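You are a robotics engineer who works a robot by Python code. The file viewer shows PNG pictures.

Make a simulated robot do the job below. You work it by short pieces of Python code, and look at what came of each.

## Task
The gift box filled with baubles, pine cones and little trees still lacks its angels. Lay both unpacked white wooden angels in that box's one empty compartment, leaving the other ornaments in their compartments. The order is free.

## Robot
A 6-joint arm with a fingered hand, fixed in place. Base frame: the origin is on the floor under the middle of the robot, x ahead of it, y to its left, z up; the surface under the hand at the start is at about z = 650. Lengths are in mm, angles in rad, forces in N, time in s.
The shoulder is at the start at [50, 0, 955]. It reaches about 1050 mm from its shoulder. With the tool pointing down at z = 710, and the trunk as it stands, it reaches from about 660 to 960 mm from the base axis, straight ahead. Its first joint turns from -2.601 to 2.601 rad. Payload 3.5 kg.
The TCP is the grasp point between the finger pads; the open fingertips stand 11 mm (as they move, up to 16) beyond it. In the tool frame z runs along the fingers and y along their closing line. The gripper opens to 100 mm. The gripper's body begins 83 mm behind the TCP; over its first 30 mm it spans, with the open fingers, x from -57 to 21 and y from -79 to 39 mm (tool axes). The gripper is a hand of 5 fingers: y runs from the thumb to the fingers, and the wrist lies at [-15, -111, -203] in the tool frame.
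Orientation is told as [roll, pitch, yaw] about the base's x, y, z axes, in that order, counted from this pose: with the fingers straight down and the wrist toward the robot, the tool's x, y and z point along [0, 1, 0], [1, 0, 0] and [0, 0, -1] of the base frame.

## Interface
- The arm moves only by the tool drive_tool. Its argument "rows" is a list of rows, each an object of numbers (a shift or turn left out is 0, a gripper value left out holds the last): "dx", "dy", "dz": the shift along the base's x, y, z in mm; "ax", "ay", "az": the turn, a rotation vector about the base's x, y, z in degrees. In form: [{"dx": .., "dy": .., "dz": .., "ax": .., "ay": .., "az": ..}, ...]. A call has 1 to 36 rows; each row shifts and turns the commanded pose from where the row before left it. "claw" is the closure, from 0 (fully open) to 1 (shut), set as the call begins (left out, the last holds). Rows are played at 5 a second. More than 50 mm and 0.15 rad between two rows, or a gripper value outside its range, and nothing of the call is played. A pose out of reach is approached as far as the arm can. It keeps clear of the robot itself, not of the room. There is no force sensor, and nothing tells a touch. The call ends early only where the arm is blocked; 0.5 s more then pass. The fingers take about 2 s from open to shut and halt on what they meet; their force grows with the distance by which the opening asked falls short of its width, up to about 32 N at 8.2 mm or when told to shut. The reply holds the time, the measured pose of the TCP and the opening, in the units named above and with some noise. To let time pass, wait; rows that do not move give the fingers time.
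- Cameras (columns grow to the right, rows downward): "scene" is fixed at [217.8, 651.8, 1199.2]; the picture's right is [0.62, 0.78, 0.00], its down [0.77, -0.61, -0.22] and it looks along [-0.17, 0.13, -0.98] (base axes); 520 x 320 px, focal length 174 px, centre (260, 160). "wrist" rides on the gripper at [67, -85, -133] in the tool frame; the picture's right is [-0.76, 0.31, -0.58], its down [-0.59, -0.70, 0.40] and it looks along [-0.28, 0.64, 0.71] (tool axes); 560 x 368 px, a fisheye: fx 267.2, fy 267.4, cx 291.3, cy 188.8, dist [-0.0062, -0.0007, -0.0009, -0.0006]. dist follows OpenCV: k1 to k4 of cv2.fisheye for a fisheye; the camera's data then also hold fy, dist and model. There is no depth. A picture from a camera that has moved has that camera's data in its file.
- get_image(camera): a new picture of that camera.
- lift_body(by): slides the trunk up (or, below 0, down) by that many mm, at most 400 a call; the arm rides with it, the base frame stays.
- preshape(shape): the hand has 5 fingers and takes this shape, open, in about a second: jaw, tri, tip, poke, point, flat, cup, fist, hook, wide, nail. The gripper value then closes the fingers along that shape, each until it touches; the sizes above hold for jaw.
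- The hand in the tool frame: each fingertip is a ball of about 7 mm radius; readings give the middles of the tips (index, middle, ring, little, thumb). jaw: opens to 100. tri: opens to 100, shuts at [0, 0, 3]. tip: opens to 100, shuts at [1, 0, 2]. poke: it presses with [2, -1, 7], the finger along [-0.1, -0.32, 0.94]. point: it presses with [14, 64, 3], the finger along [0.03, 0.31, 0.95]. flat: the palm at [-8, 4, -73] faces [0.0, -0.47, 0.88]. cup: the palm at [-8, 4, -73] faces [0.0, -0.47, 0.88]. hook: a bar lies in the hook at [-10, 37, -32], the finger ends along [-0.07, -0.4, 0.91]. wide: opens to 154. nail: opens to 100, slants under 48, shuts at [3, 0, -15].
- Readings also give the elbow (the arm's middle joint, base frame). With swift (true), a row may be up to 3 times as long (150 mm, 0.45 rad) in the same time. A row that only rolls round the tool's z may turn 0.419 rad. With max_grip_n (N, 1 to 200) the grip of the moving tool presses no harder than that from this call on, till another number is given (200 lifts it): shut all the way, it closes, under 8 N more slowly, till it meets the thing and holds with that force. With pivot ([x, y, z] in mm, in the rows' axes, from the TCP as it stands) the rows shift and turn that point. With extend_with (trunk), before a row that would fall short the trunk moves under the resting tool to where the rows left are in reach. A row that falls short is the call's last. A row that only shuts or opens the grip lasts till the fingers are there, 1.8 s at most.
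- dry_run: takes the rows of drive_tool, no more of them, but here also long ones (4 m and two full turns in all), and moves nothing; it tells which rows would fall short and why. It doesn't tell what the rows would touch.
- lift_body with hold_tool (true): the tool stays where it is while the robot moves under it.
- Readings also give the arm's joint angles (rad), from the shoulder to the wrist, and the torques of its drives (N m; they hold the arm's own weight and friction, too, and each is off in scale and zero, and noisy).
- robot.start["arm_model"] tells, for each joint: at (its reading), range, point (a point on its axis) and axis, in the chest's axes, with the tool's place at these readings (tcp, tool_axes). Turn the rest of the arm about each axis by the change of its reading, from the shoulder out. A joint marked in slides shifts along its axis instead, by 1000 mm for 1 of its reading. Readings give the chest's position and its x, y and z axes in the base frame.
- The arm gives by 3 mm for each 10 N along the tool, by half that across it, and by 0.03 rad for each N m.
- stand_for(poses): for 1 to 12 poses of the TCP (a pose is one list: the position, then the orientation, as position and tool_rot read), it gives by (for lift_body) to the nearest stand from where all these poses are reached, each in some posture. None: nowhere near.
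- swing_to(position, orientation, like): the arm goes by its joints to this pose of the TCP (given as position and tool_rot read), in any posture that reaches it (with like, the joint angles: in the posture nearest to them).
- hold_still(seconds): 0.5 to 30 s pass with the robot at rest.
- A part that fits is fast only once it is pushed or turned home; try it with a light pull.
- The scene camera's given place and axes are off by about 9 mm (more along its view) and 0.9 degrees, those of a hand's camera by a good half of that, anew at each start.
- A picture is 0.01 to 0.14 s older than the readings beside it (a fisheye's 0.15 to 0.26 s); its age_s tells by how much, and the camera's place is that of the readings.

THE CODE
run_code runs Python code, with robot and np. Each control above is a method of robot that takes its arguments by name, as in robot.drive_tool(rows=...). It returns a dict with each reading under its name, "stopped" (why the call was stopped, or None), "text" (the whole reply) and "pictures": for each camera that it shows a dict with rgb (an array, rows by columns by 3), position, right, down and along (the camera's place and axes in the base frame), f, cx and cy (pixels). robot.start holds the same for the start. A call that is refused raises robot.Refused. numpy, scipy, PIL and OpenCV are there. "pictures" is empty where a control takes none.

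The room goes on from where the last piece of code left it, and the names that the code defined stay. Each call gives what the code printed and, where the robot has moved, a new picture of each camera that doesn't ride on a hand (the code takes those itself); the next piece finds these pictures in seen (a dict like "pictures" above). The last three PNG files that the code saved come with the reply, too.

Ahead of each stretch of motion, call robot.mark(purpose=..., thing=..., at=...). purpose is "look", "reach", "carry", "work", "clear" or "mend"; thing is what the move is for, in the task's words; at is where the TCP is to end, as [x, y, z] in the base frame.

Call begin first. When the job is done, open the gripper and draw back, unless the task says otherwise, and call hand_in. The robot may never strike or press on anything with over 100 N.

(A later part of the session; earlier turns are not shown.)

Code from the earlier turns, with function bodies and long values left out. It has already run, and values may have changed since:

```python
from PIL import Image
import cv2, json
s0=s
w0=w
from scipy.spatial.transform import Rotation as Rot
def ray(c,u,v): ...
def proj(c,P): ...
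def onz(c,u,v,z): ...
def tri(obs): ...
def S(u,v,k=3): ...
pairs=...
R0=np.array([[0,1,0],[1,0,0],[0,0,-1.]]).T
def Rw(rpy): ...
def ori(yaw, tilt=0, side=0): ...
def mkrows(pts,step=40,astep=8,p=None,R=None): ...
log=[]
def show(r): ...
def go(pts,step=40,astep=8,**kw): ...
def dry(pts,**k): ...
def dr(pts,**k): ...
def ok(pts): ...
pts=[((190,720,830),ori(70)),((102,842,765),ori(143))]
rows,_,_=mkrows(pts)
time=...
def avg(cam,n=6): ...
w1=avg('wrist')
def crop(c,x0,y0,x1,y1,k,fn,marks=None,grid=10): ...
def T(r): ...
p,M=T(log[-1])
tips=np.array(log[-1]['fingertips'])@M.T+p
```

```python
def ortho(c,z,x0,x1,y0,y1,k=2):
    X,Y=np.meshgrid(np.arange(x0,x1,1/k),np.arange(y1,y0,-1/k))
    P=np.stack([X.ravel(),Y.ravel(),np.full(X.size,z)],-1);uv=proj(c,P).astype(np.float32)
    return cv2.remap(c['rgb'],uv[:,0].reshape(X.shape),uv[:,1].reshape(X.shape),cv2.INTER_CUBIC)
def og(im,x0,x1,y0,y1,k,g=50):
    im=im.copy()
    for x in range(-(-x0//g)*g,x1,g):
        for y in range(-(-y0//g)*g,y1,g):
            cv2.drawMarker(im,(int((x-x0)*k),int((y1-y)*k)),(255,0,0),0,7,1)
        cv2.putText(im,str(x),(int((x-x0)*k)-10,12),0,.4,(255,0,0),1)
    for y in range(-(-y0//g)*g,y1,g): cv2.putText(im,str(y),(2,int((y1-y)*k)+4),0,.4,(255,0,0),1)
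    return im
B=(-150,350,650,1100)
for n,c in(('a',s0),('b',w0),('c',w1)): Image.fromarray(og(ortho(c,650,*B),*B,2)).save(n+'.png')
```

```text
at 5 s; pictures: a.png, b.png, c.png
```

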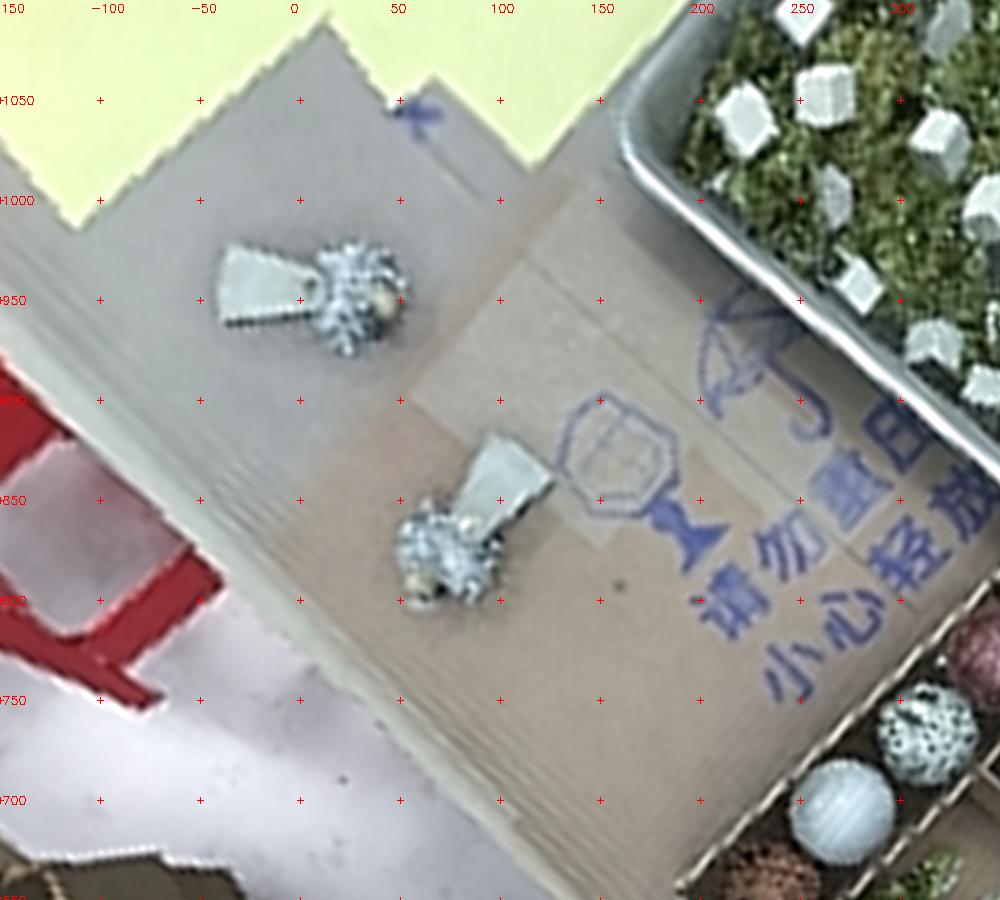

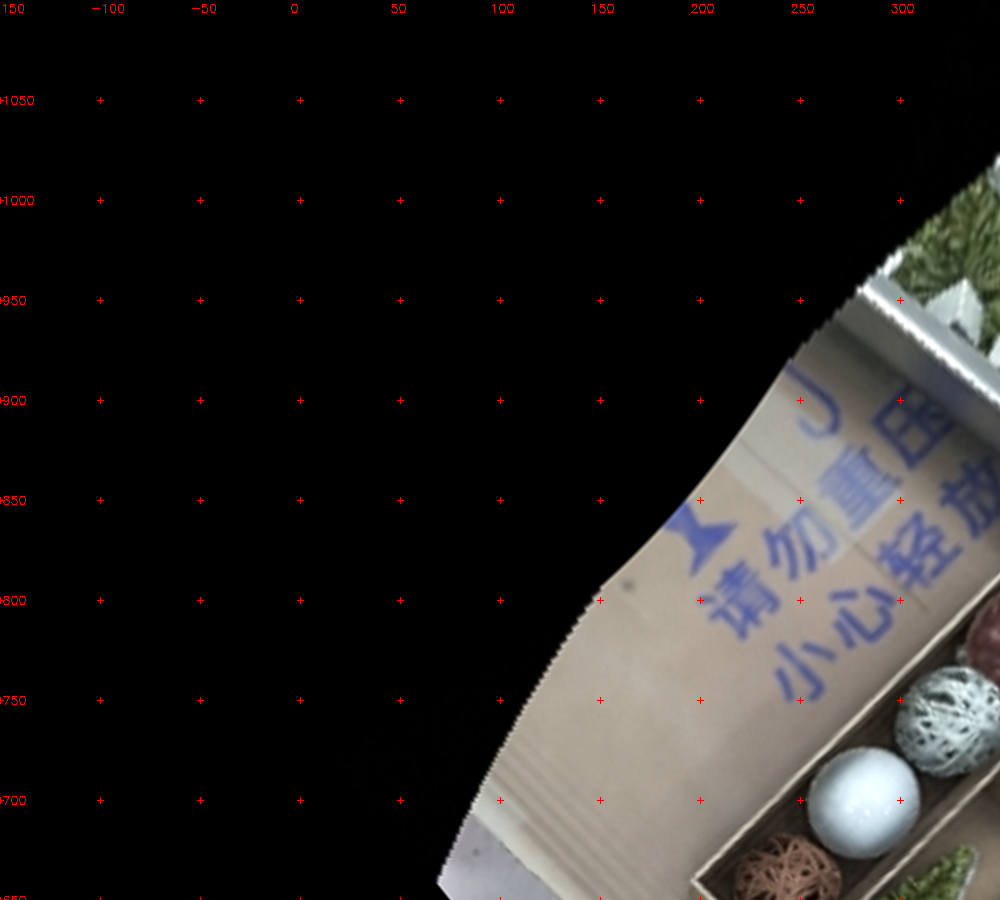

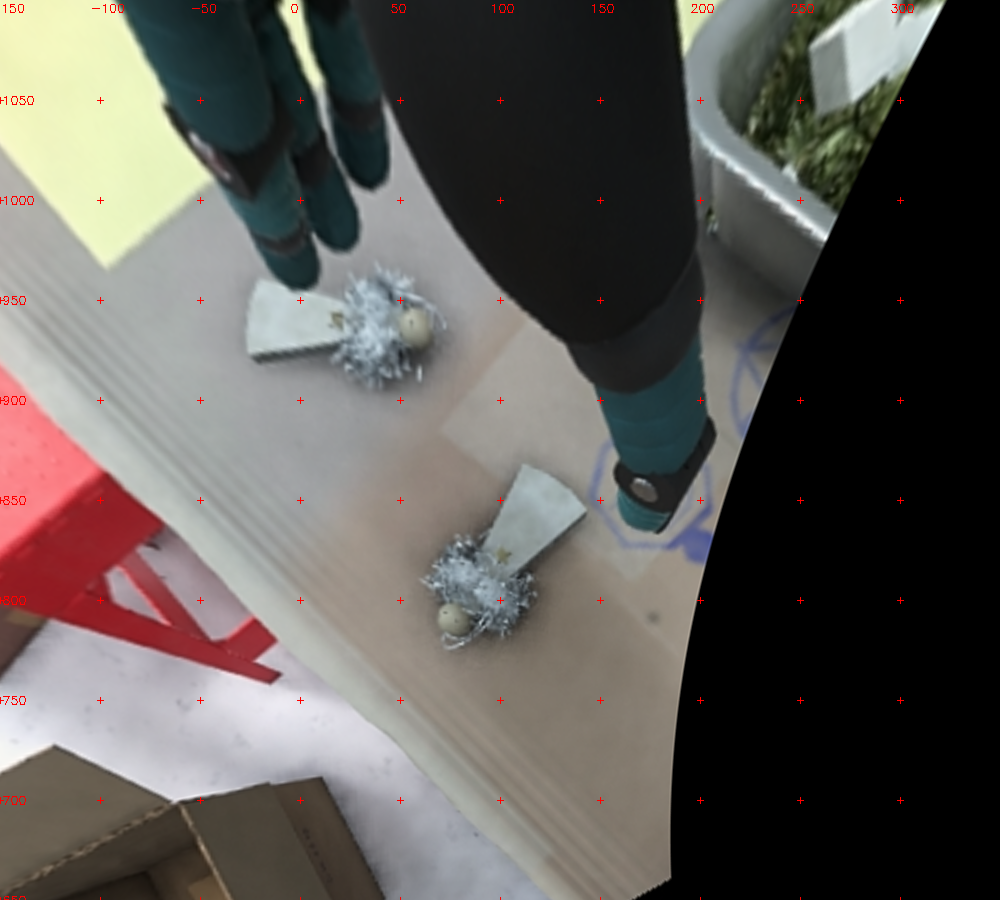

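```python
from scipy.optimize import least_squares
def O(c,X,Y,B=B,z=650,k=2): return tuple(proj(c,[B[0]+X/k,B[3]-Y/k,z])[0])
cams={'s':s0,'w0':w0,'w1':w1}
OB={}
def addo(n,table,**kw): OB[n]=(table,{k:O(cams[k],*v) for k,v in kw.items()})
addo('dot',1,s=(619,585),w0=(628,585),w1=(653,617))
addo('tape',1,s=(411,398),w1=(441,429));addo('yel',1,s=(77,232),w1=(107,268));addo('tape2',1,s=(605,551),w1=(634,581))
addo('g1',1,s=(684,573),w0=(691,577));addo('g2',1,s=(727,527),w0=(738,525));addo('umb',1,s=(812,438),w0=(820,436));addo('xi',1,s=(802,700),w0=(813,700))
addo('h1',1,s=(560,460),w1=(590,493));addo('h2',1,s=(593,513),w1=(624,545))
addo('a1h',0,s=(417,583),w1=(453,620));addo('a2h',0,s=(384,300),w1=(415,328))
addo('a1c1',0,s=(496,433),w1=(526,464));addo('a1c2',0,s=(556,478),w1=(587,511));addo('a2c1',0,s=(231,246),w1=(260,280));addo('a2c2',0,s=(222,322),w1=(251,356))
for k,(a,b) in pairs.items(): OB[k]=(0,{'s':S(*a),'w0':S(*b,2.5)})
OB['c_near_right']=(0,{'s':S(723,903),'w0':S(744,603,2.5)})
for k,(a,b,t) in dict(st1=((651,195),(555,191),0),st2=((688,67),(741,138),0),st3=((688,341),(434,477),0),fl1=((421,199),(294,11),0),fl2=((605,274),(378,233),0),bx=((516,95),(512,41),0),y2=((858,57),(1009,257),1),y3=((887,3),(1060,251),1),y4=((893,62),(1052,303),1),cb=((648,405),(286,523),0)).items():
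    OB[k]=(t,{'s':S(*a),'w1':S(*b)})
def adj(c,x):
    c2=dict(c);A=np.stack([c['right'],c['down'],c['along']],1)
    c2['position']=np.array(c['position'])+A@x[:3];A2=A@Rot.from_rotvec(x[3:6]).as_matrix()
    c2['right'],c2['down'],c2['along']=A2.T;return c2
tipobs=[]
def BA(verbose=True,usetips=0):
    names=list(OB);P0=np.array([tri([(cams[k],*v) for k,v in OB[n][1].items()])[0] for n in names])
    wn=[k for k in cams if k!='s']
    def unpack(x):
        C={'s':adj(cams['s'],x[0:6])}
        for i,k in enumerate(wn): C[k]=adj(adj(cams[k],x[6:12]),x[13+6*i:19+6*i])
        return C,x[13+6*len(wn):].reshape(-1,3)
    def f(x):
        C,P=unpack(x)
        r=[x[0:3]/[6,6,10],x[3:6]/.011,x[6:9]/4,x[9:12]/.007,[(x[12]-650)/8],(x[13:13+6*len(wn)].reshape(-1,6)/[.7,.7,.7,.002,.002,.002]).ravel()]
        for n,p in zip(names,P):
            t,o=OB[n]
            for k,v in o.items(): r.append((proj(C[k],p)[0]-v)/(.5 if k=='s' else .7))
            if t: r.append([(p[2]-x[12])/.5])
        if usetips:
            for k,p,v in tipobs: r.append((proj(C[k],p)[0]-v)/usetips)
        return np.concatenate(r)
    x0=np.concatenate([np.zeros(12),[650],np.zeros(6*len(wn)),P0.ravel()])
    o=least_squares(f,x0,loss='soft_l1',f_scale=1.5,x_scale='jac');C,P=unpack(o.x)
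    sd=np.sqrt(np.diag(np.linalg.inv(o.jac.T@o.jac)))
    print('cost',o.cost,'scene',o.x[:3].round(1),np.degrees(o.x[3:6]).round(2),'wrist',o.x[6:9].round(1),np.degrees(o.x[9:12]).round(2),'zt',o.x[12].round(1),'+-',sd[12].round(1))
    sp=sd[13+6*len(wn):].reshape(-1,3)
    if verbose:
        for n,p,s_ in zip(names,P,sp): print(n,p.round(1),s_.round(1),[ (k,float(np.linalg.norm(proj(C[k],p)[0]-v).round(1))) for k,v in OB[n][1].items()])
    return C,dict(zip(names,P)),o.x
C,PP,X=BA()
print(proj(C['w1'],tips).round(1))
```

```text
cost 30.36200732319005 scene [-0.1  1.4 12.1] [-1.17 -0.13  0.05] wrist [ 0.   0.3 -0.9] [ 0.32  0.89 -0.05] zt 679.0 +- 8.3
dot [171.  787.9 679.1] [1.4 3.3 8.3] [('s', 0.2), ('w0', 0.3), ('w1', 0.3)]
tape [ 76.6 872.7 679. ] [2.7 5.7 8.3] [('s', 0.3), ('w1', 0.2)]
yel [-74.7 946.9 679. ] [6.8 7.7 8.3] [('s', 0.2), ('w1', 0.2)]
tape2 [163.  803.9 679. ] [1.4 3.7 8.3] [('s', 0.4), ('w1', 0.2)]
g1 [199.6 792.5 679. ] [1.9 3.6 8.3] [('s', 0.6), ('w0', 0.4)]
g2 [220.8 815.5 679. ] [2.3 4.2 8.3] [('s', 0.3), ('w0', 0.2)]
umb [259.  856.2 679. ] [3.2 5.2 8.3] [('s', 0.2), ('w0', 0.2)]
xi [255.2 735.8 679. ] [2.9 2.4 8.3] [('s', 0.1), ('w0', 0.1)]
h1 [143.4 843.7 679. ] [1.5 4.9 8.3] [('s', 0.5), ('w1', 0.3)]
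h2 [158.5 820.2 679. ] [1.4 4.2 8.3] [('s', 0.3), ('w1', 0.2)]
a1h [133.  734.3 899. ] [ 3.8  3.7 25. ] [('s', 3.6), ('w1', 0.0)]
a2h [ 65.7 915.9 682.1] [ 3.6  8.1 10. ] [('s', 0.4), ('w1', 0.2)]
a1c1 [114.6 857.7 677.1] [ 2.1  7.  12.2] [('s', 0.2), ('w1', 0.1)]
a1c2 [142.  836.9 676.1] [ 1.5  5.9 11.8] [('s', 0.5), ('w1', 0.2)]
a2c1 [ -6.6 942.9 676.7] [5.5 8.1 9.3] [('s', 0.1), ('w1', 0.1)]
a2c2 [-11.7 909.5 674.6] [5.8 7.4 9.7] [('s', 0.1), ('w1', 0.1)]
c_far_left [340.  787.8 733.3] [5.8 4.8 9.7] [('s', 0.3), ('w0', 0.3)]
c_near_left [198.7 649.2 710. ] [ 1.7  1.4 15.4] [('s', 0.0), ('w0', 0.0)]
c_far_right [510.9 608.3 741.1] [12.5  2.9 11.6] [('s', 0.3), ('w0', 0.5)]
div1 [379.5 636.8 743.9] [ 7.8  2.  11. ] [('s', 0.8), ('w0', 0.8)]
div2 [420.8 596.8 743.4] [ 9.3  2.7 11.3] [('s', 0.5), ('w0', 0.6)]
div_near [298.9 549.3 730.7] [ 5.6  4.  13.3] [('s', 0.2), ('w0', 0.2)]
div_t [321.3 696.2 743.4] [ 5.5  2.4 10.2] [('s', 0.8), ('w0', 0.6)]
ball_w [270.3 682.4 708.9] [ 3.9  2.1 12. ] [('s', 0.1), ('w0', 0.1)]
ball_r [337.7 748.7 712.8] [ 5.8  3.8 10.7] [('s', 0.2), ('w0', 0.2)]
ball_w2 [447.2 570.4 712.4] [10.5  3.5 12.9] [('s', 0.3), ('w0', 0.3)]
c_near_right [371.4 472.1 741.3] [ 8.4  7.  12.7] [('s', 0.3), ('w0', 0.3)]
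st1 [-359.4  856.9  500. ] [17.1  6.5 15.5] [('s', 0.0), ('w1', 0.0)]
st2 [-510.1 1039.3  502.7] [22.7 12.6 16.2] [('s', 0.2), ('w1', 0.3)]
st3 [-442.   858.7  -94.5] [ 66.5  18.4 118.9] [('s', 1.0), ('w1', 0.8)]
fl1 [-614.6  576.4  460.8] [24.9  6.6 17. ] [('s', 0.1), ('w1', 0.2)]
fl2 [-323.9  730.1  458.1] [16.6  3.8 17.5] [('s', 0.4), ('w1', 0.4)]
bx [-815.1  825.   359.3] [37.   8.6 24.1] [('s', 0.1), ('w1', 0.1)]
y2 [-209.3 1105.5  679.1] [10.7 12.   8.3] [('s', 0.2), ('w1', 0.4)]
y3 [-249.2 1183.1  679. ] [12.  14.2  8.3] [('s', 0.4), ('w1', 0.4)]
y4 [-178.1 1133.7  679.1] [ 9.9 12.7  8.3] [('s', 0.3), ('w1', 0.7)]
cb [-315.8  663.6   -5.9] [34.2  6.1 71.2] [('s', 0.2), ('w1', 0.2)]
[[304.5 174.4]
 [318.1 189. ]
 [336.  199. ]
 [366.7 202.7]
 [256.7 322.2]]
at 5 s; pictures: none, as the robot has not moved
```

```python
OB.pop('a1h');OB.pop('st3')
C,PP,X=BA(False)
for n in('a1c1','a1c2','cb','div1','div2','div_near','ball_w'):print(n,PP[n].round(1))
tipobs[:]=[('w1',tips[0],(302.5,177.5)),('w1',tips[1],(317,191.5)),('w1',tips[2],(336,201.5)),('w1',tips[4],(247.5,331))]
C,PP,X=BA(False,usetips=3)
for n in('a1c1','a1c2','cb','div1','div2','div_near','ball_w'):print(n,PP[n].round(1))
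for z in(660,670,680,690):
    print(z,[onz(C['w1'],*uv,z).round(1)[:2] for uv in((208.5,265.5),(251.5,271),(237,304.5),(174,242))])
```

```text
cost 13.06858932713821 scene [0.3 4.7 2.1] [-0.96  0.12 -0.24] wrist [3.6 0.  5.2] [0.21 0.33 0.1 ] zt 659.1 +- 7.7
a1c1 [111.8 869.9 659.3]
a1c2 [141.1 848.5 656.8]
cb [-292.6  665.4   42.7]
div1 [395.  636.5 723.2]
div2 [440.  593.8 721.1]
div_near [309.5 543.  708.3]
ball_w [278.1 684.8 688.4]
cost 14.183723116571928 scene [ 0.5  4.1 -0.6] [-0.97  0.1  -0.53] wrist [ 4.5 -1.4  5.1] [ 0.28  0.18 -0.1 ] zt 657.5 +- 6.3
a1c1 [110.2 871.6 657.8]
a1c2 [139.8 850.2 655.2]
cb [-292.7  663.5   42.9]
div1 [397.2 637.6 721.5]
div2 [442.9 594.7 719. ]
div_near [311.2 542.9 706.7]
ball_w [278.8 685.7 687.1]
660 [array([ 99.2, 826.6]), array([108.8, 870.8]), array([139.4, 848.3]), array([ 75.7, 795.9])]
670 [array([100.5, 823. ]), array([109.7, 865.3]), array([139. , 843.8]), array([ 78. , 793.7])]
680 [array([101.8, 819.4]), array([110.6, 859.9]), array([138.6, 839.3]), array([ 80.3, 791.4])]
690 [array([103.1, 815.9]), array([111.5, 854.5]), array([138.2, 834.8]), array([ 82.6, 789.1])]
at 5 s; pictures: none, as the robot has not moved
```

```python
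robot.mark(purpose='reach',thing='nearer white wooden angel',at=[101,828,665])
r=robot.preshape(shape='tip');show(r);rt=r
r=go([((101,828,712),ori(143))],step=15,claw=0.5)
time.sleep(0.3)
w2=avg('wrist');s2=avg('scene');r2=r
p,M=T(r);tips2=np.array(r['fingertips'])@M.T+p
crop(w2,0,0,560,368,3,'w.png',marks=proj(adj(w2,X[6:12]),tips2),grid=50)
crop(w2,170,180,330,340,7,'a.png',marks=proj(adj(w2,X[6:12]),tips2))
```

```text
{'t': 5.8, 'stopped': None, 'position': [103.4, 840.9, 765.2], 'tool_rot': [0.0, 0.006, 2.499], 'gripper_width': 100.0, 'fingertips': [[0.9, 55.2, -0.7], [-8.7, -10.8, -29.8], [-23.9, -14.6, -35.3], [-34.9, -14.0, -42.5], [-0.7, -58.4, 2.4]], 'joint angles': [-1.379, 1.59, 0.0, 0.319, 0.59, -1.319, -1.187], 'joint torques': [-1.22, 15.97, -0.76, 1.53, 0.81, 0.21, -0.01], 'chest position': [-0.5, 2.2, 954.5]}
{'t': 7.1, 'stopped': None, 'position': [101.1, 826.5, 711.5], 'tool_rot': [0.0, 0.006, 2.499], 'gripper_width': 47.2, 'fingertips': [[1.3, 25.6, 3.6], [-8.8, -12.2, -34.3], [-24.1, -16.8, -42.1], [-33.3, -15.5, -49.9], [0.1, -32.0, 1.9]], 'joint angles': [-1.377, 1.524, 0.0, 0.305, 0.602, -1.265, -1.227], 'joint torques': [-1.45, 16.1, -0.58, -0.26, 0.73, 0.14, 0.01], 'chest position': [-0.5, 2.2, 954.5]}
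at 7 s; pictures: scene, w.png, a.png
```

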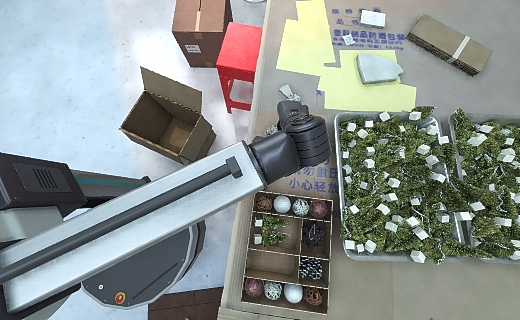

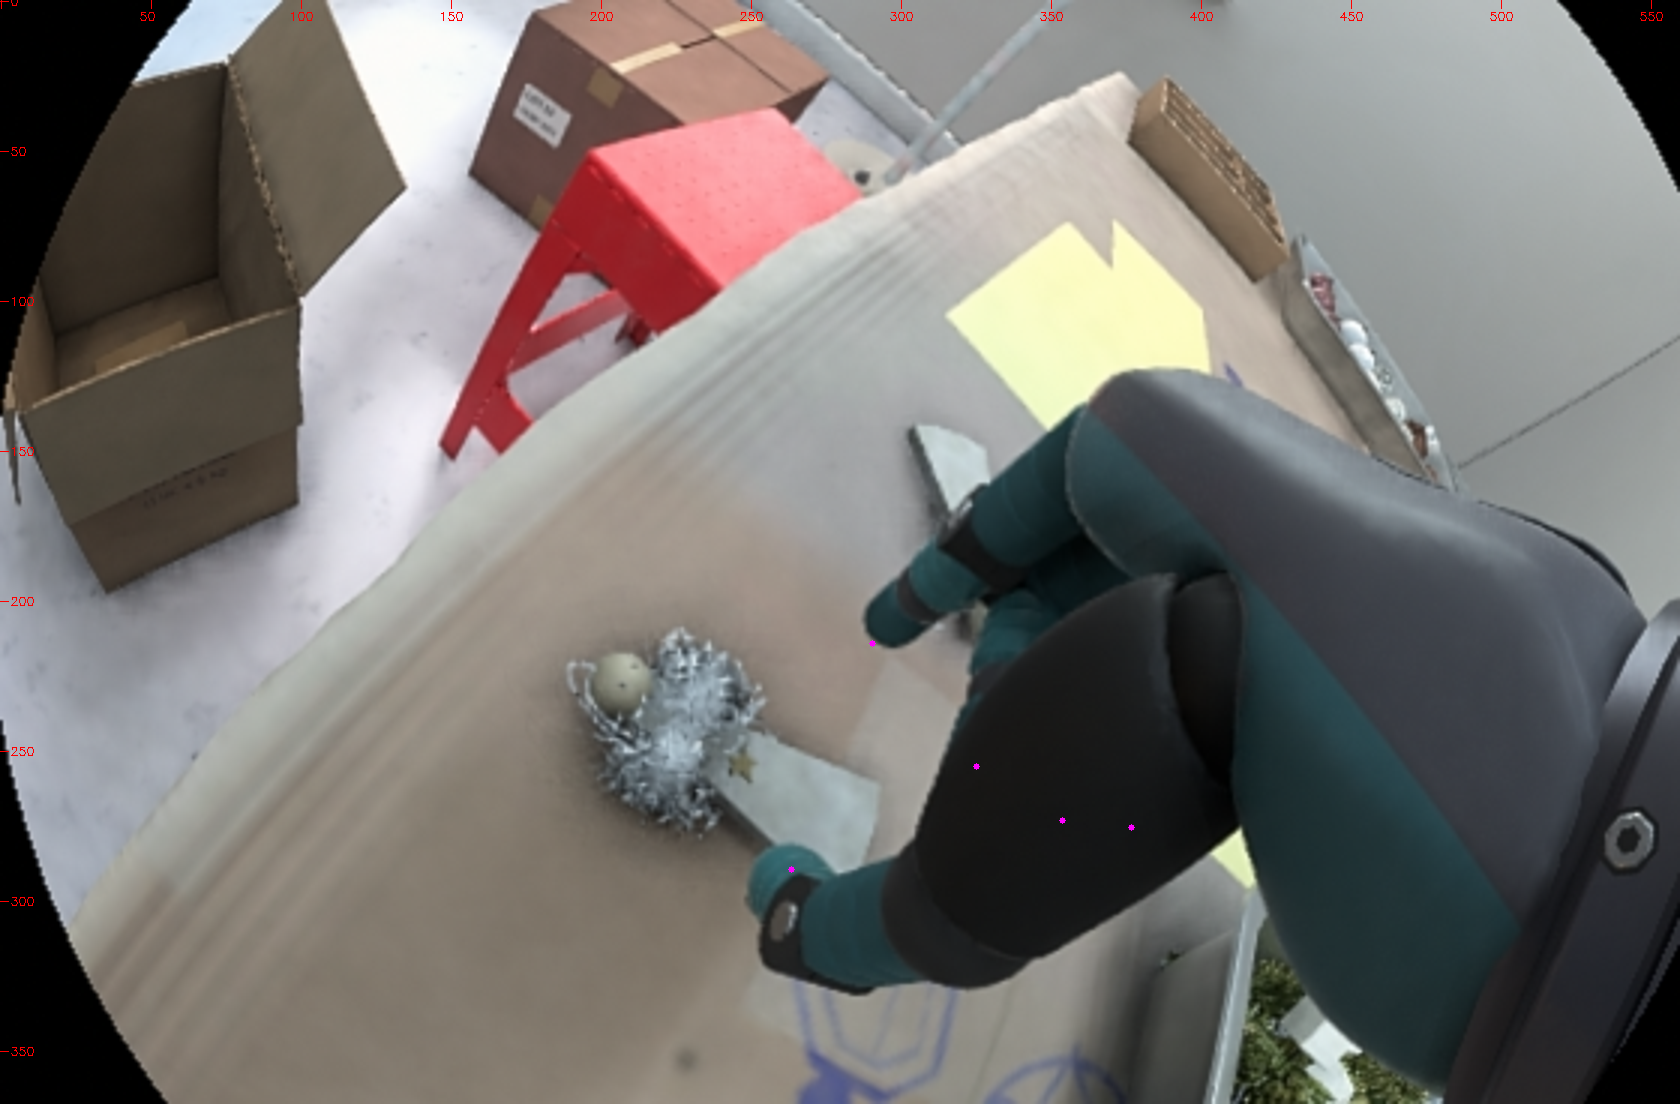

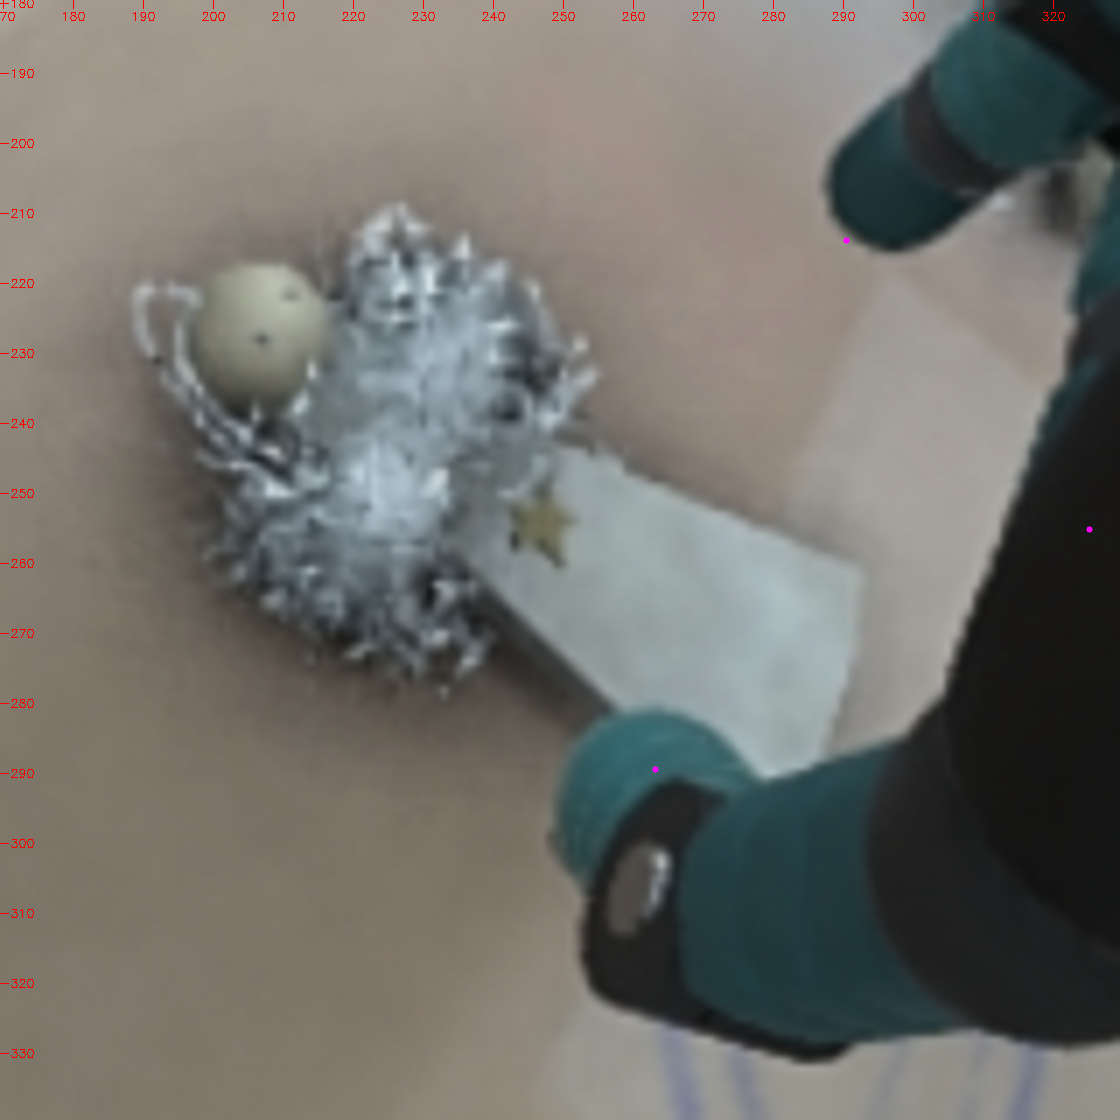

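```python
g=robot.get_image(camera='wrist');print({k:v for k,v in g.items() if k!='pictures'})
cams['w2']=w2
def refine(ca,cb,uv,z,half=9,search=10):
    # match patch round uv of ca in cb via the plane z
    g=np.arange(-half,half+.01,.5);U,V=np.meshgrid(uv[0]+g,uv[1]+g)
    Pw=np.array([onz(ca,u,v,z) for u,v in zip(U.ravel(),V.ravel())]);q=proj(cb,Pw)
    A=cv2.remap(ca['rgb'].astype(np.float32),U.astype(np.float32),V.astype(np.float32),cv2.INTER_CUBIC);A=A-A.mean((0,1));A/=np.linalg.norm(A)
    ib=cb['rgb'].astype(np.float32)
    def sc(d):
        Bm=cv2.remap(ib,(q[:,0]+d[0]).reshape(U.shape).astype(np.float32),(q[:,1]+d[1]).reshape(U.shape).astype(np.float32),cv2.INTER_CUBIC);Bm=Bm-Bm.mean((0,1));return float((A*Bm).sum()/(np.linalg.norm(Bm)+1e-9))
    best=max(((sc((a,b)),a,b) for a in range(-search,search+1) for b in range(-search,search+1)))
    best=max(((sc((a,b)),a,b) for a in best[1]+np.arange(-1,1.01,.125) for b in best[2]+np.arange(-1,1.01,.125)))
    c=proj(cb,onz(ca,*uv,z))[0]+best[1:];return tuple(c),round(best[0],3)
Cw2=adj(w2,X[6:12])
for n in('dot','tape','yel','y2','y3','y4','tape2','a1c1','a2c1','st1','st2','fl2','cb'):
    uv,sc=refine(C['w1'],Cw2,OB[n][1]['w1'],PP[n][2],half=6);print(n,np.round(uv,1),sc)
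    if sc>.9: OB[n][1]['w2']=uv
uv,sc=refine(C['w1'],Cw2,(208.5,265.5),665,half=5);print('star',uv,sc);OB['a1star']=(0,{'w1':(208.5,265.5),'w2':uv})
OB['a1head']=(0,{'w1':(173.8,242),'w2':(206.5,227.3)})
OB['a1eye1']=(0,{'w1':(177,237.4),'w2':(211,221.6)});OB['a1eye2']=(0,{'w1':(173.3,243.3),'w2':(207,228)})
OB['a1c1'][1]['w1']=(251.7,270.8);OB['a1c1'][1]['w2']=(293,261)
C,PP,X=BA(True,usetips=4)
```

```text
{'stopped': None, 'text': 'taken', 'taken': ''}
dot [228.6 352.9] 0.987
tape [292.  230.7] 0.808
yel [314.9 105. ] 0.994
y2 [356.3  73.6] 0.995
y3 [371.  73.] 0.982
y4 [370.8  89.4] 0.988
tape2 [247.3 337.3] 0.98
a1c1 [292.9 262.9] 0.972
a2c1 [329.9 152.5] 0.908
st1 [196.6  50.2] 0.992
st2 [258.5  36.1] 0.951
fl2 [135.1  62.5] 0.994
cb [ 98.5 167.8] 0.993
star (np.float64(246.64509203295836), np.float64(254.54278719008528)) 0.842
cost 24.168735250782383 scene [ 1.4  4.6 -2.2] [-0.9   0.01 -0.38] wrist [ 4.5 -0.6  4.8] [ 0.28  0.28 -0.02] zt 655.4 +- 4.9
dot [171.6 798.5 655.4] [1.  2.  4.9] [('s', 0.1), ('w0', 0.2), ('w1', 0.6), ('w2', 0.4)]
tape [ 68.5 890.4 655.4] [1.8 3.3 4.9] [('s', 0.2), ('w1', 0.2)]
yel [-95.5 969.4 655.4] [4.2 4.7 4.9] [('s', 0.3), ('w1', 0.4), ('w2', 0.1)]
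tape2 [162.9 816.1 655.3] [1.  2.2 4.9] [('s', 0.4), ('w1', 0.1), ('w2', 0.1)]
g1 [202.5 803.4 655.3] [1.5 2.3 4.9] [('s', 0.5), ('w0', 0.4)]
g2 [225.1 828.3 655.4] [1.7 2.6 4.9] [('s', 0.3), ('w0', 0.2)]
umb [265.8 872.3 655.3] [2.1 3.1 4.9] [('s', 0.1), ('w0', 0.1)]
xi [262.3 742.7 655.4] [1.8 1.7 4.9] [('s', 0.1), ('w0', 0.1)]
h1 [141.4 859.3 655.3] [1.2 2.8 4.9] [('s', 0.2), ('w1', 0.1)]
h2 [158.  833.7 655.3] [1.2 2.5 4.9] [('s', 0.1), ('w1', 0.1)]
a2h [ 58.6 932.1 665.3] [3.  6.6 8.6] [('s', 0.2), ('w1', 0.1)]
a1c1 [108.6 872.4 658.2] [1.4 3.8 6.1] [('s', 0.7), ('w1', 0.1), ('w2', 0.3)]
a1c2 [139.9 850.9 654.2] [ 1.2  4.8 10.3] [('s', 0.2), ('w1', 0.1)]
a2c1 [-14.8 958.5 662.8] [3.8 5.7 6.2] [('s', 0.5), ('w1', 1.3), ('w2', 2.4)]
a2c2 [-22.4 923.7 659.2] [5.3 6.3 8.6] [('s', 0.0), ('w1', 0.0)]
c_far_left [354.2 799.7 710.9] [3.9 3.7 7.3] [('s', 0.4), ('w0', 0.4)]
c_near_left [202.5 649.3 688.3] [ 1.3  1.5 15.1] [('s', 0.0), ('w0', 0.0)]
c_far_right [542.8 606.8 713.6] [8.6 2.5 8.9] [('s', 0.3), ('w0', 0.4)]
div1 [398.4 637.  719.7] [5.6 1.8 8.7] [('s', 0.7), ('w0', 0.8)]
div2 [444.1 593.7 717.6] [6.5 2.2 8.7] [('s', 0.5), ('w0', 0.6)]
div_near [311.8 541.7 704.4] [ 4.2  3.1 11.4] [('s', 0.3), ('w0', 0.2)]
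div_t [334.7 700.7 721.1] [3.9 2.2 8. ] [('s', 0.9), ('w0', 0.7)]
ball_w [279.3 685.6 684.8] [ 2.8  2.1 10.2] [('s', 0.2), ('w0', 0.1)]
ball_r [352.  757.8 688.3] [4.  3.1 8.3] [('s', 0.1), ('w0', 0.1)]
ball_w2 [473.5 565.3 682.5] [ 7.4  2.8 10. ] [('s', 0.3), ('w0', 0.3)]
c_near_right [391.6 457.7 713.7] [5.9 5.1 9.9] [('s', 0.3), ('w0', 0.3)]
st1 [-397.1  867.7  467.1] [13.5  5.2 11.7] [('s', 0.2), ('w1', 0.4), ('w2', 0.4)]
st2 [-569.4 1068.2  461.9] [17.3  9.9 11.8] [('s', 0.2), ('w1', 0.2), ('w2', 0.3)]
fl1 [-648.3  569.9  441.1] [22.4  5.5 15.3] [('s', 0.1), ('w1', 0.1)]
fl2 [-347.   731.7  435.5] [13.4  3.1 13.4] [('s', 0.4), ('w1', 0.3), ('w2', 0.1)]
bx [-878.4  830.7  321.2] [34.8  7.8 22.9] [('s', 0.1), ('w1', 0.1)]
y2 [-241.  1139.6  655.4] [6.8 7.4 4.9] [('s', 0.3), ('w1', 0.4), ('w2', 0.1)]
y3 [-284.8 1222.7  655.3] [7.7 8.9 4.9] [('s', 0.4), ('w1', 0.4), ('w2', 0.5)]
y4 [-207.6 1170.4  655.4] [6.3 7.8 4.9] [('s', 0.4), ('w1', 0.6), ('w2', 0.3)]
cb [-308.3  663.5   11.4] [27.4  4.9 55.4] [('s', 0.5), ('w1', 0.4), ('w2', 0.2)]
a1star [ 99.3 825.5 663.7] [1.5 3.3 7.1] [('w1', 0.4), ('w2', 0.3)]
a1head [ 77.3 794.6 666.9] [2.1 2.6 7.5] [('w1', 0.0), ('w2', 0.0)]
a1eye1 [ 74.4 796.9 671.5] [2.1 2.6 7.2] [('w1', 0.0), ('w2', 0.0)]
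a1eye2 [ 79.8 792.5 673.5] [2.  2.5 7.2] [('w1', 0.2), ('w2', 0.2)]
at 7 s; pictures: none, as the robot has not moved
```

```python
B2=(50,160,770,890)
Image.fromarray(np.hstack([og(ortho(C[k],662,*B2,k=7),*B2,7,10) for k in('w1','w2')])).save('a.png')
def toolplane(c,r,x,k=6,yr=(-90,80),zr=(-110,25)):
    p,M=T(r);Y,Z=np.meshgrid(np.arange(*yr,1/k),np.arange(*zr,1/k))
    P=np.stack([np.full(Y.size,x),Y.ravel(),Z.ravel()],-1)@M.T+p;uv=proj(c,P).astype(np.float32)
    im=cv2.remap(c['rgb'],uv[:,0].reshape(Y.shape),uv[:,1].reshape(Y.shape),cv2.INTER_CUBIC)
    for y in range(yr[0],yr[1],10):
        for z in range(zr[0],zr[1],10): cv2.drawMarker(im,((y-yr[0])*k,(z-zr[0])*k),(255,0,0),0,5,1)
        cv2.putText(im,str(y),((y-yr[0])*k-10,12),0,.4,(255,255,0),1)
    for z in range(zr[0],zr[1],10): cv2.putText(im,str(z),(2,(z-zr[0])*k+4),0,.4,(255,255,0),1)
    return im
Image.fromarray(toolplane(C['w2'],r2,0)).save('b.png')
Image.fromarray(toolplane(C['w1'],log[0],0)).save('c.png')
```

```text
at 7 s; pictures: a.png, b.png, c.png
```

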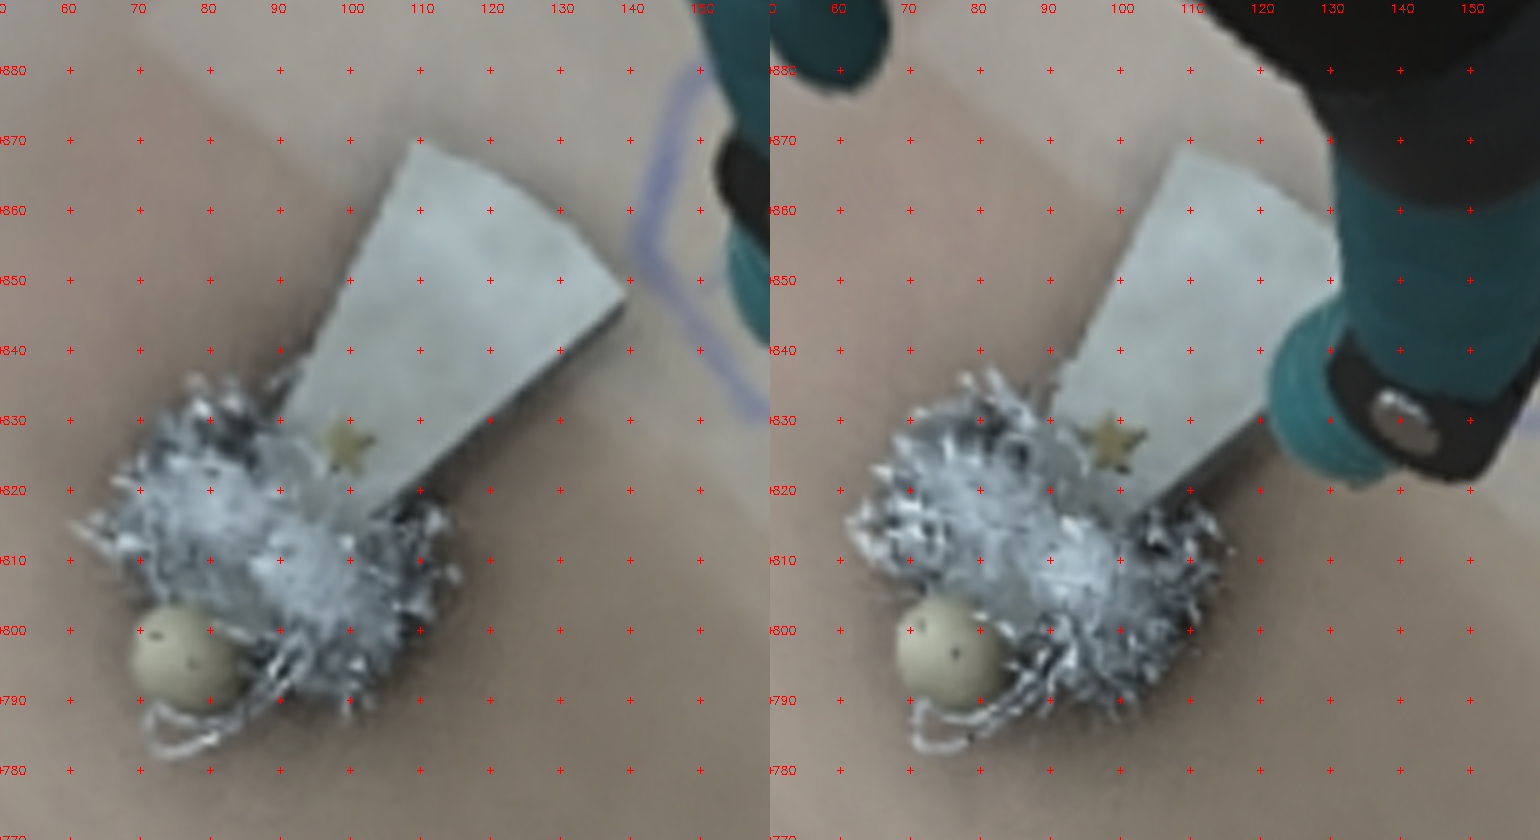

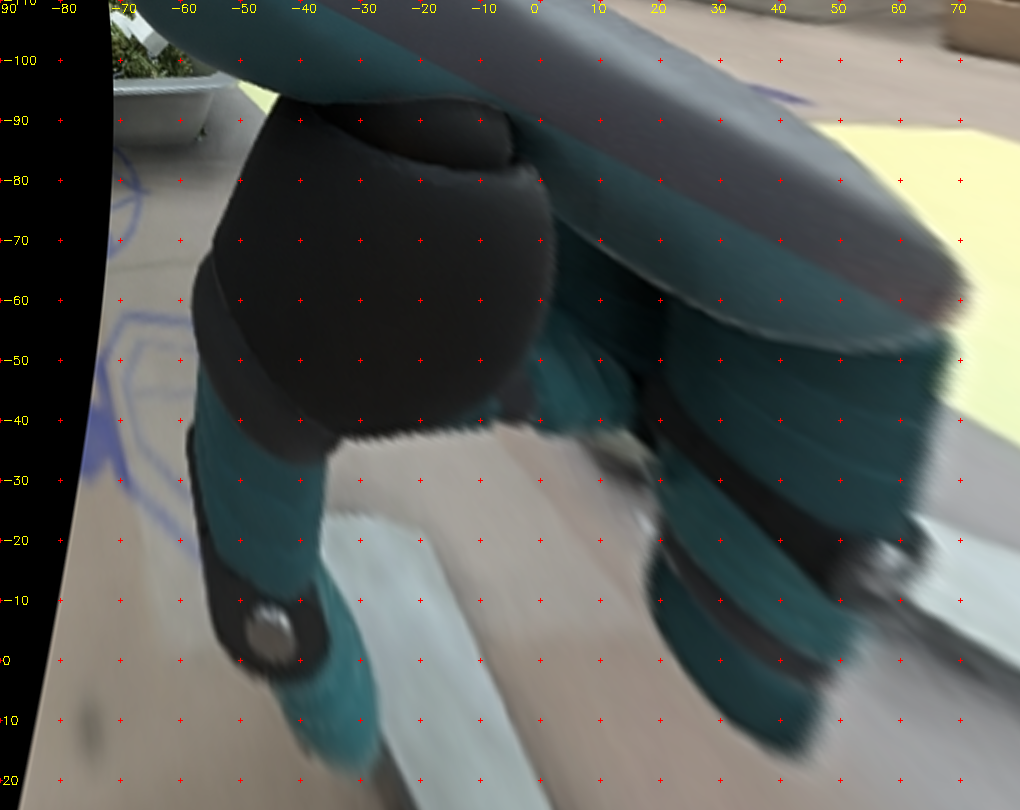

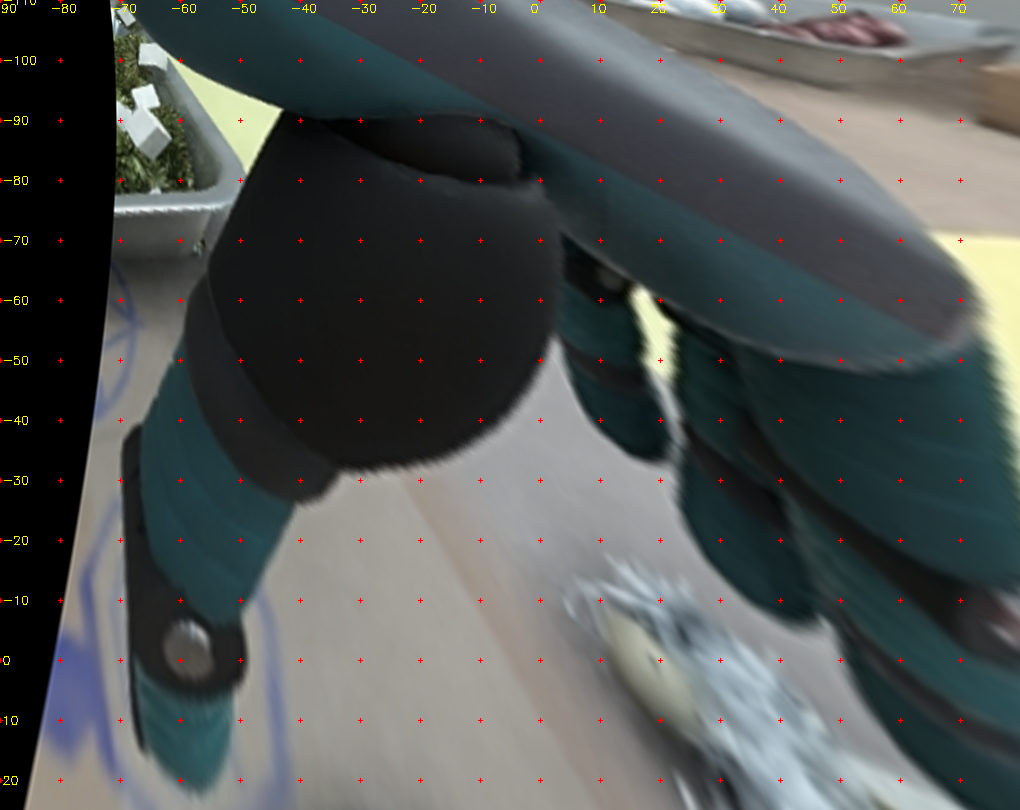

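```python
for sd in(-30,-40,-50,-55):
  print(sd,ok([((109,839,780),ori(144.5)),((300,640,790),ori(135,0,sd)),((385,575,770),ori(135,0,sd)),((385,575,715),ori(135,0,sd))]))
r=go([((108.8,839.8,690),ori(144.5),14),((108.8,839.8,671),ori(144.5),8)],claw=0.55)
time.sleep(0.3)
w3=avg('wrist');r3=r
p,M=T(r);tips3=np.array(r['fingertips'])@M.T+p
crop(w3,170,150,370,350,6,'a.png',marks=proj(adj(w3,X[6:12]),tips3))
```

```text
-30 ok
-40 ok
-50 ok
-55 ok
{'t': 8.5, 'stopped': None, 'position': [110.3, 840.2, 669.4], 'tool_rot': [0.004, -0.001, 2.52], 'gripper_width': 45.1, 'fingertips': [[-0.1, 28.2, 4.1], [-9.0, -11.3, -32.3], [-23.9, -15.9, -40.2], [-34.4, -15.3, -48.7], [0.2, -31.5, 2.7]], 'joint angles': [-1.368, 1.471, 0.0, 0.325, 0.623, -1.243, -1.286], 'joint torques': [-1.36, 15.78, -0.61, -2.71, 0.78, 0.21, -0.01], 'chest position': [-1.2, 2.7, 954.1]}
at 8 s; pictures: scene, a.png
```

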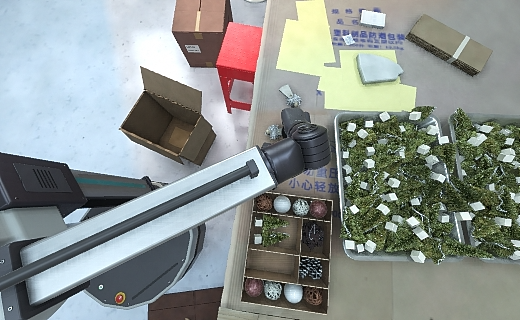

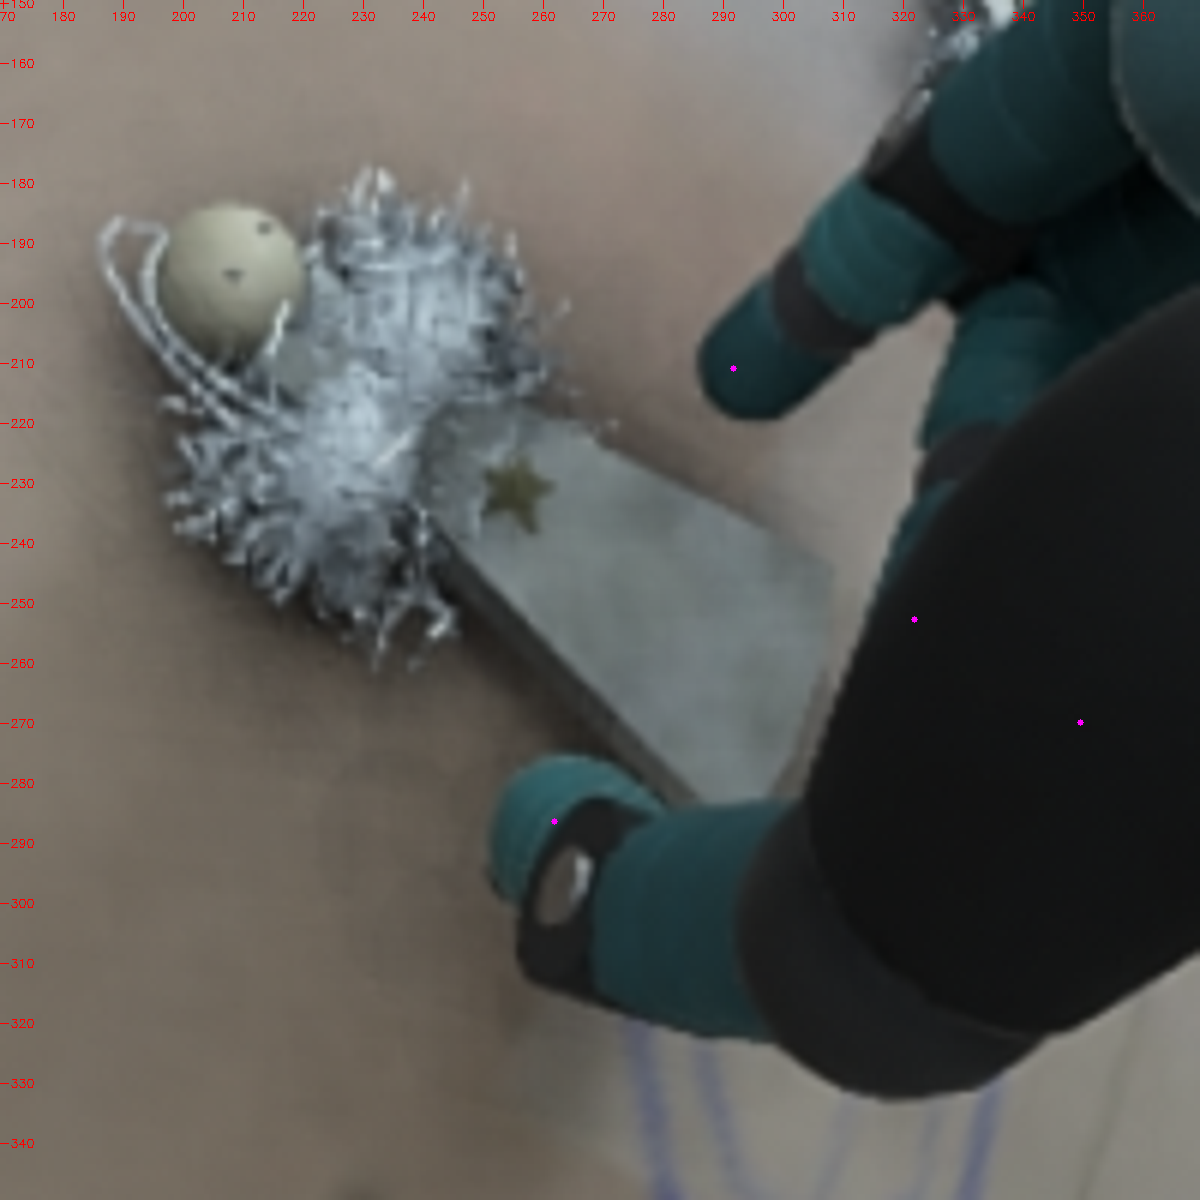

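```python
cams['w3']=w3
Cw3=adj(w3,X[6:12])
OB['a2c1'][1].pop('w2',None)
for n in('dot','yel','y2','y3','y4','tape2','st1','st2','fl2','cb'):
    uv,sc=refine(C['w2'],Cw3,OB[n][1]['w2'],PP[n][2],half=6);print(n,np.round(uv,1),sc)
    if sc>.95: OB[n][1]['w3']=uv
OB['a1star'][1]['w3']=(255.5,231.7);OB['a1head'][1]['w3']=(208,195.8);OB['a1eye1'][1]['w3']=(213.4,187.6);OB['a1eye2'][1]['w3']=(208.3,195.2);OB['a1c1'][1]['w3']=(308.5,244.3)
tipobs[:]=[('w1',tips[0],(302.5,177.5)),('w1',tips[1],(317,191.5)),('w1',tips[2],(336,201.5)),('w3',tips3[0],(294.7,210.5)),('w3',tips3[4],(264,288))]
C,PP,X=BA(False,usetips=2)
for n in('a1star','a1head','a1c1','a1c2','a2h','a2c1','a2c2','div1','div2','div_near'):print(n,PP[n].round(1))
print(tips3.round(1),proj(C['w3'],tips3).round(1))
Image.fromarray(np.hstack([og(ortho(C[k],PP['a1star'][2]-1,*B2,k=7),*B2,7,10) for k in('w1','w3')])).save('a.png')
```

```text
dot [230.3 352.8] 0.985
yel [327.8  84.9] 0.994
y2 [367.5  62.7] 0.992
y3 [381.5  64.5] 0.983
y4 [382.2  79.2] 0.991
tape2 [264.1 341. ] 0.758
st1 [202.4  37.8] 0.975
st2 [267.2  30. ] 0.945
fl2 [138.8  47.1] 0.993
cb [ 97.5 159.8] 0.988
cost 23.122531308308503 scene [ 1.3  6.2 -3.6] [-0.78  0.06 -0.46] wrist [ 3.1 -0.9  5.8] [ 0.25  0.39 -0.13] zt 650.2 +- 3.7
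a1star [ 98.7 827.5 658.6]
a1head [ 75.7 796.9 659.1]
a1c1 [108.1 875.5 652.4]
a1c2 [139.8 853.  649.8]
a2h [ 57.4 935.1 661.2]
a2c1 [-20.4 963.9 654.9]
a2c2 [-24.7 926.6 654.8]
div1 [401.3 637.1 715.3]
div2 [447.3 593.5 713.6]
div_near [314.  540.6 699.4]
[[ 87.4 856.7 665.3]
 [124.8 841.  701.7]
 [137.3 850.5 709.5]
 [142.9 859.4 717.9]
 [135.8 821.7 666.7]] [[293.7 212.6]
 [324.5 254.7]
 [352.1 271.9]
 [376.6 276.2]
 [264.  288.3]]
at 8 s; pictures: a.png
```

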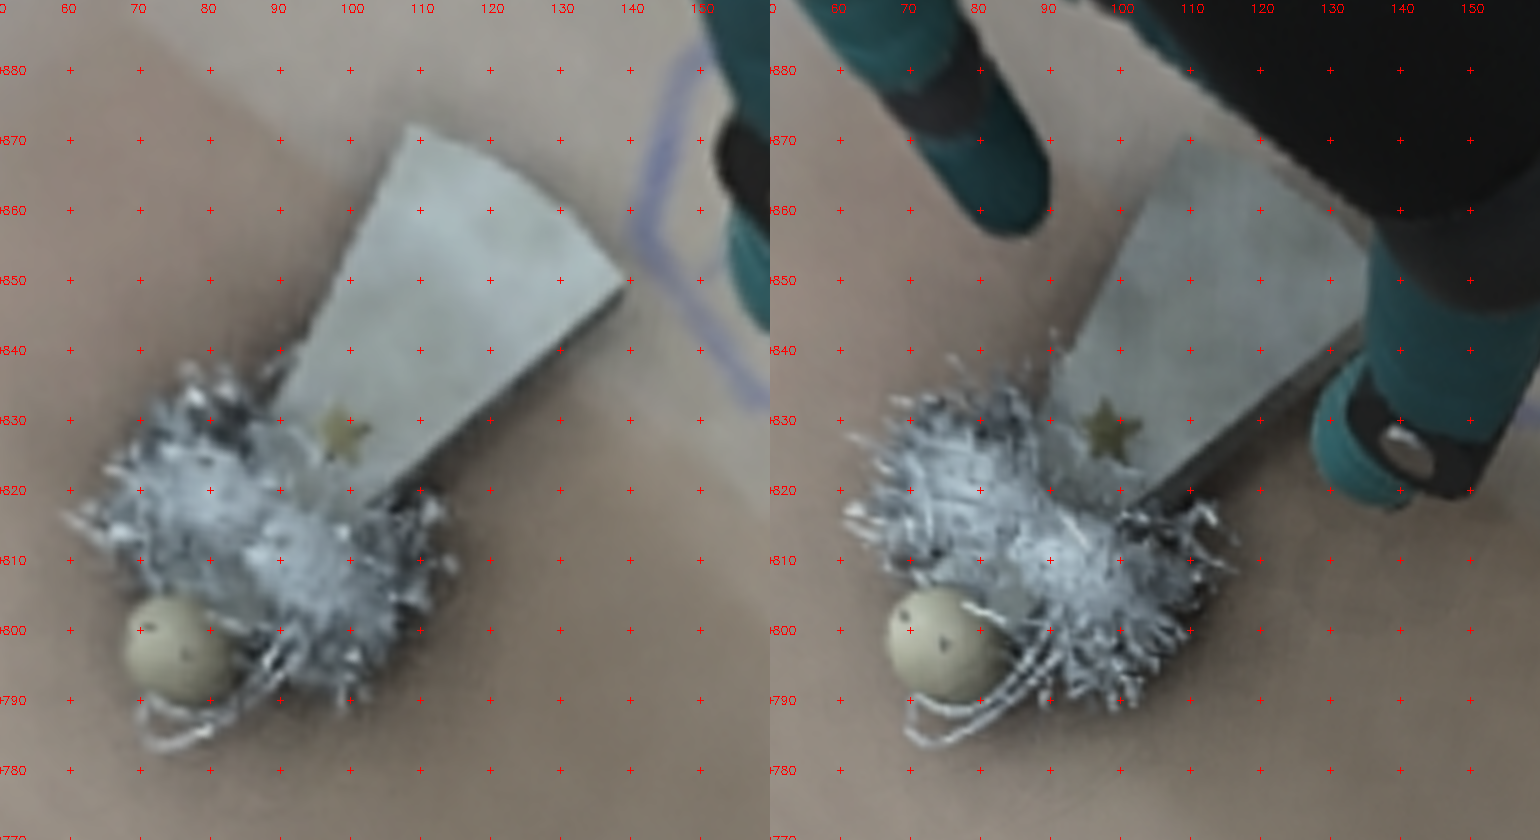

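```python
r=go([((106.6,841.6,662.0),ori(144.5),5)])
time.sleep(0.3)
w4=avg('wrist');r4=r
p,M=T(r);tips4=np.array(r['fingertips'])@M.T+p;print(tips4.round(1))
crop(w4,170,150,370,350,6,'a.png',marks=proj(adj(w4,X[6:12]),tips4))
```

```text
{'t': 9.2, 'stopped': None, 'position': [108.1, 840.2, 661.8], 'tool_rot': [0.004, 0.001, 2.52], 'gripper_width': 45.4, 'fingertips': [[-0.1, 28.2, 4.1], [-9.0, -11.3, -32.3], [-23.9, -15.9, -40.2], [-34.4, -15.3, -48.7], [0.2, -31.5, 2.7]], 'joint angles': [-1.372, 1.461, 0.0, 0.328, 0.623, -1.234, -1.292], 'joint torques': [-1.23, 15.91, -0.63, -2.66, 0.75, 0.13, 0.05], 'chest position': [-1.2, 2.6, 954.1]}
[[ 85.2 856.7 657.7]
 [122.6 841.1 694.1]
 [135.  850.5 701.9]
 [140.6 859.4 710.4]
 [133.6 821.7 659.1]]
at 9 s; pictures: scene, a.png
```

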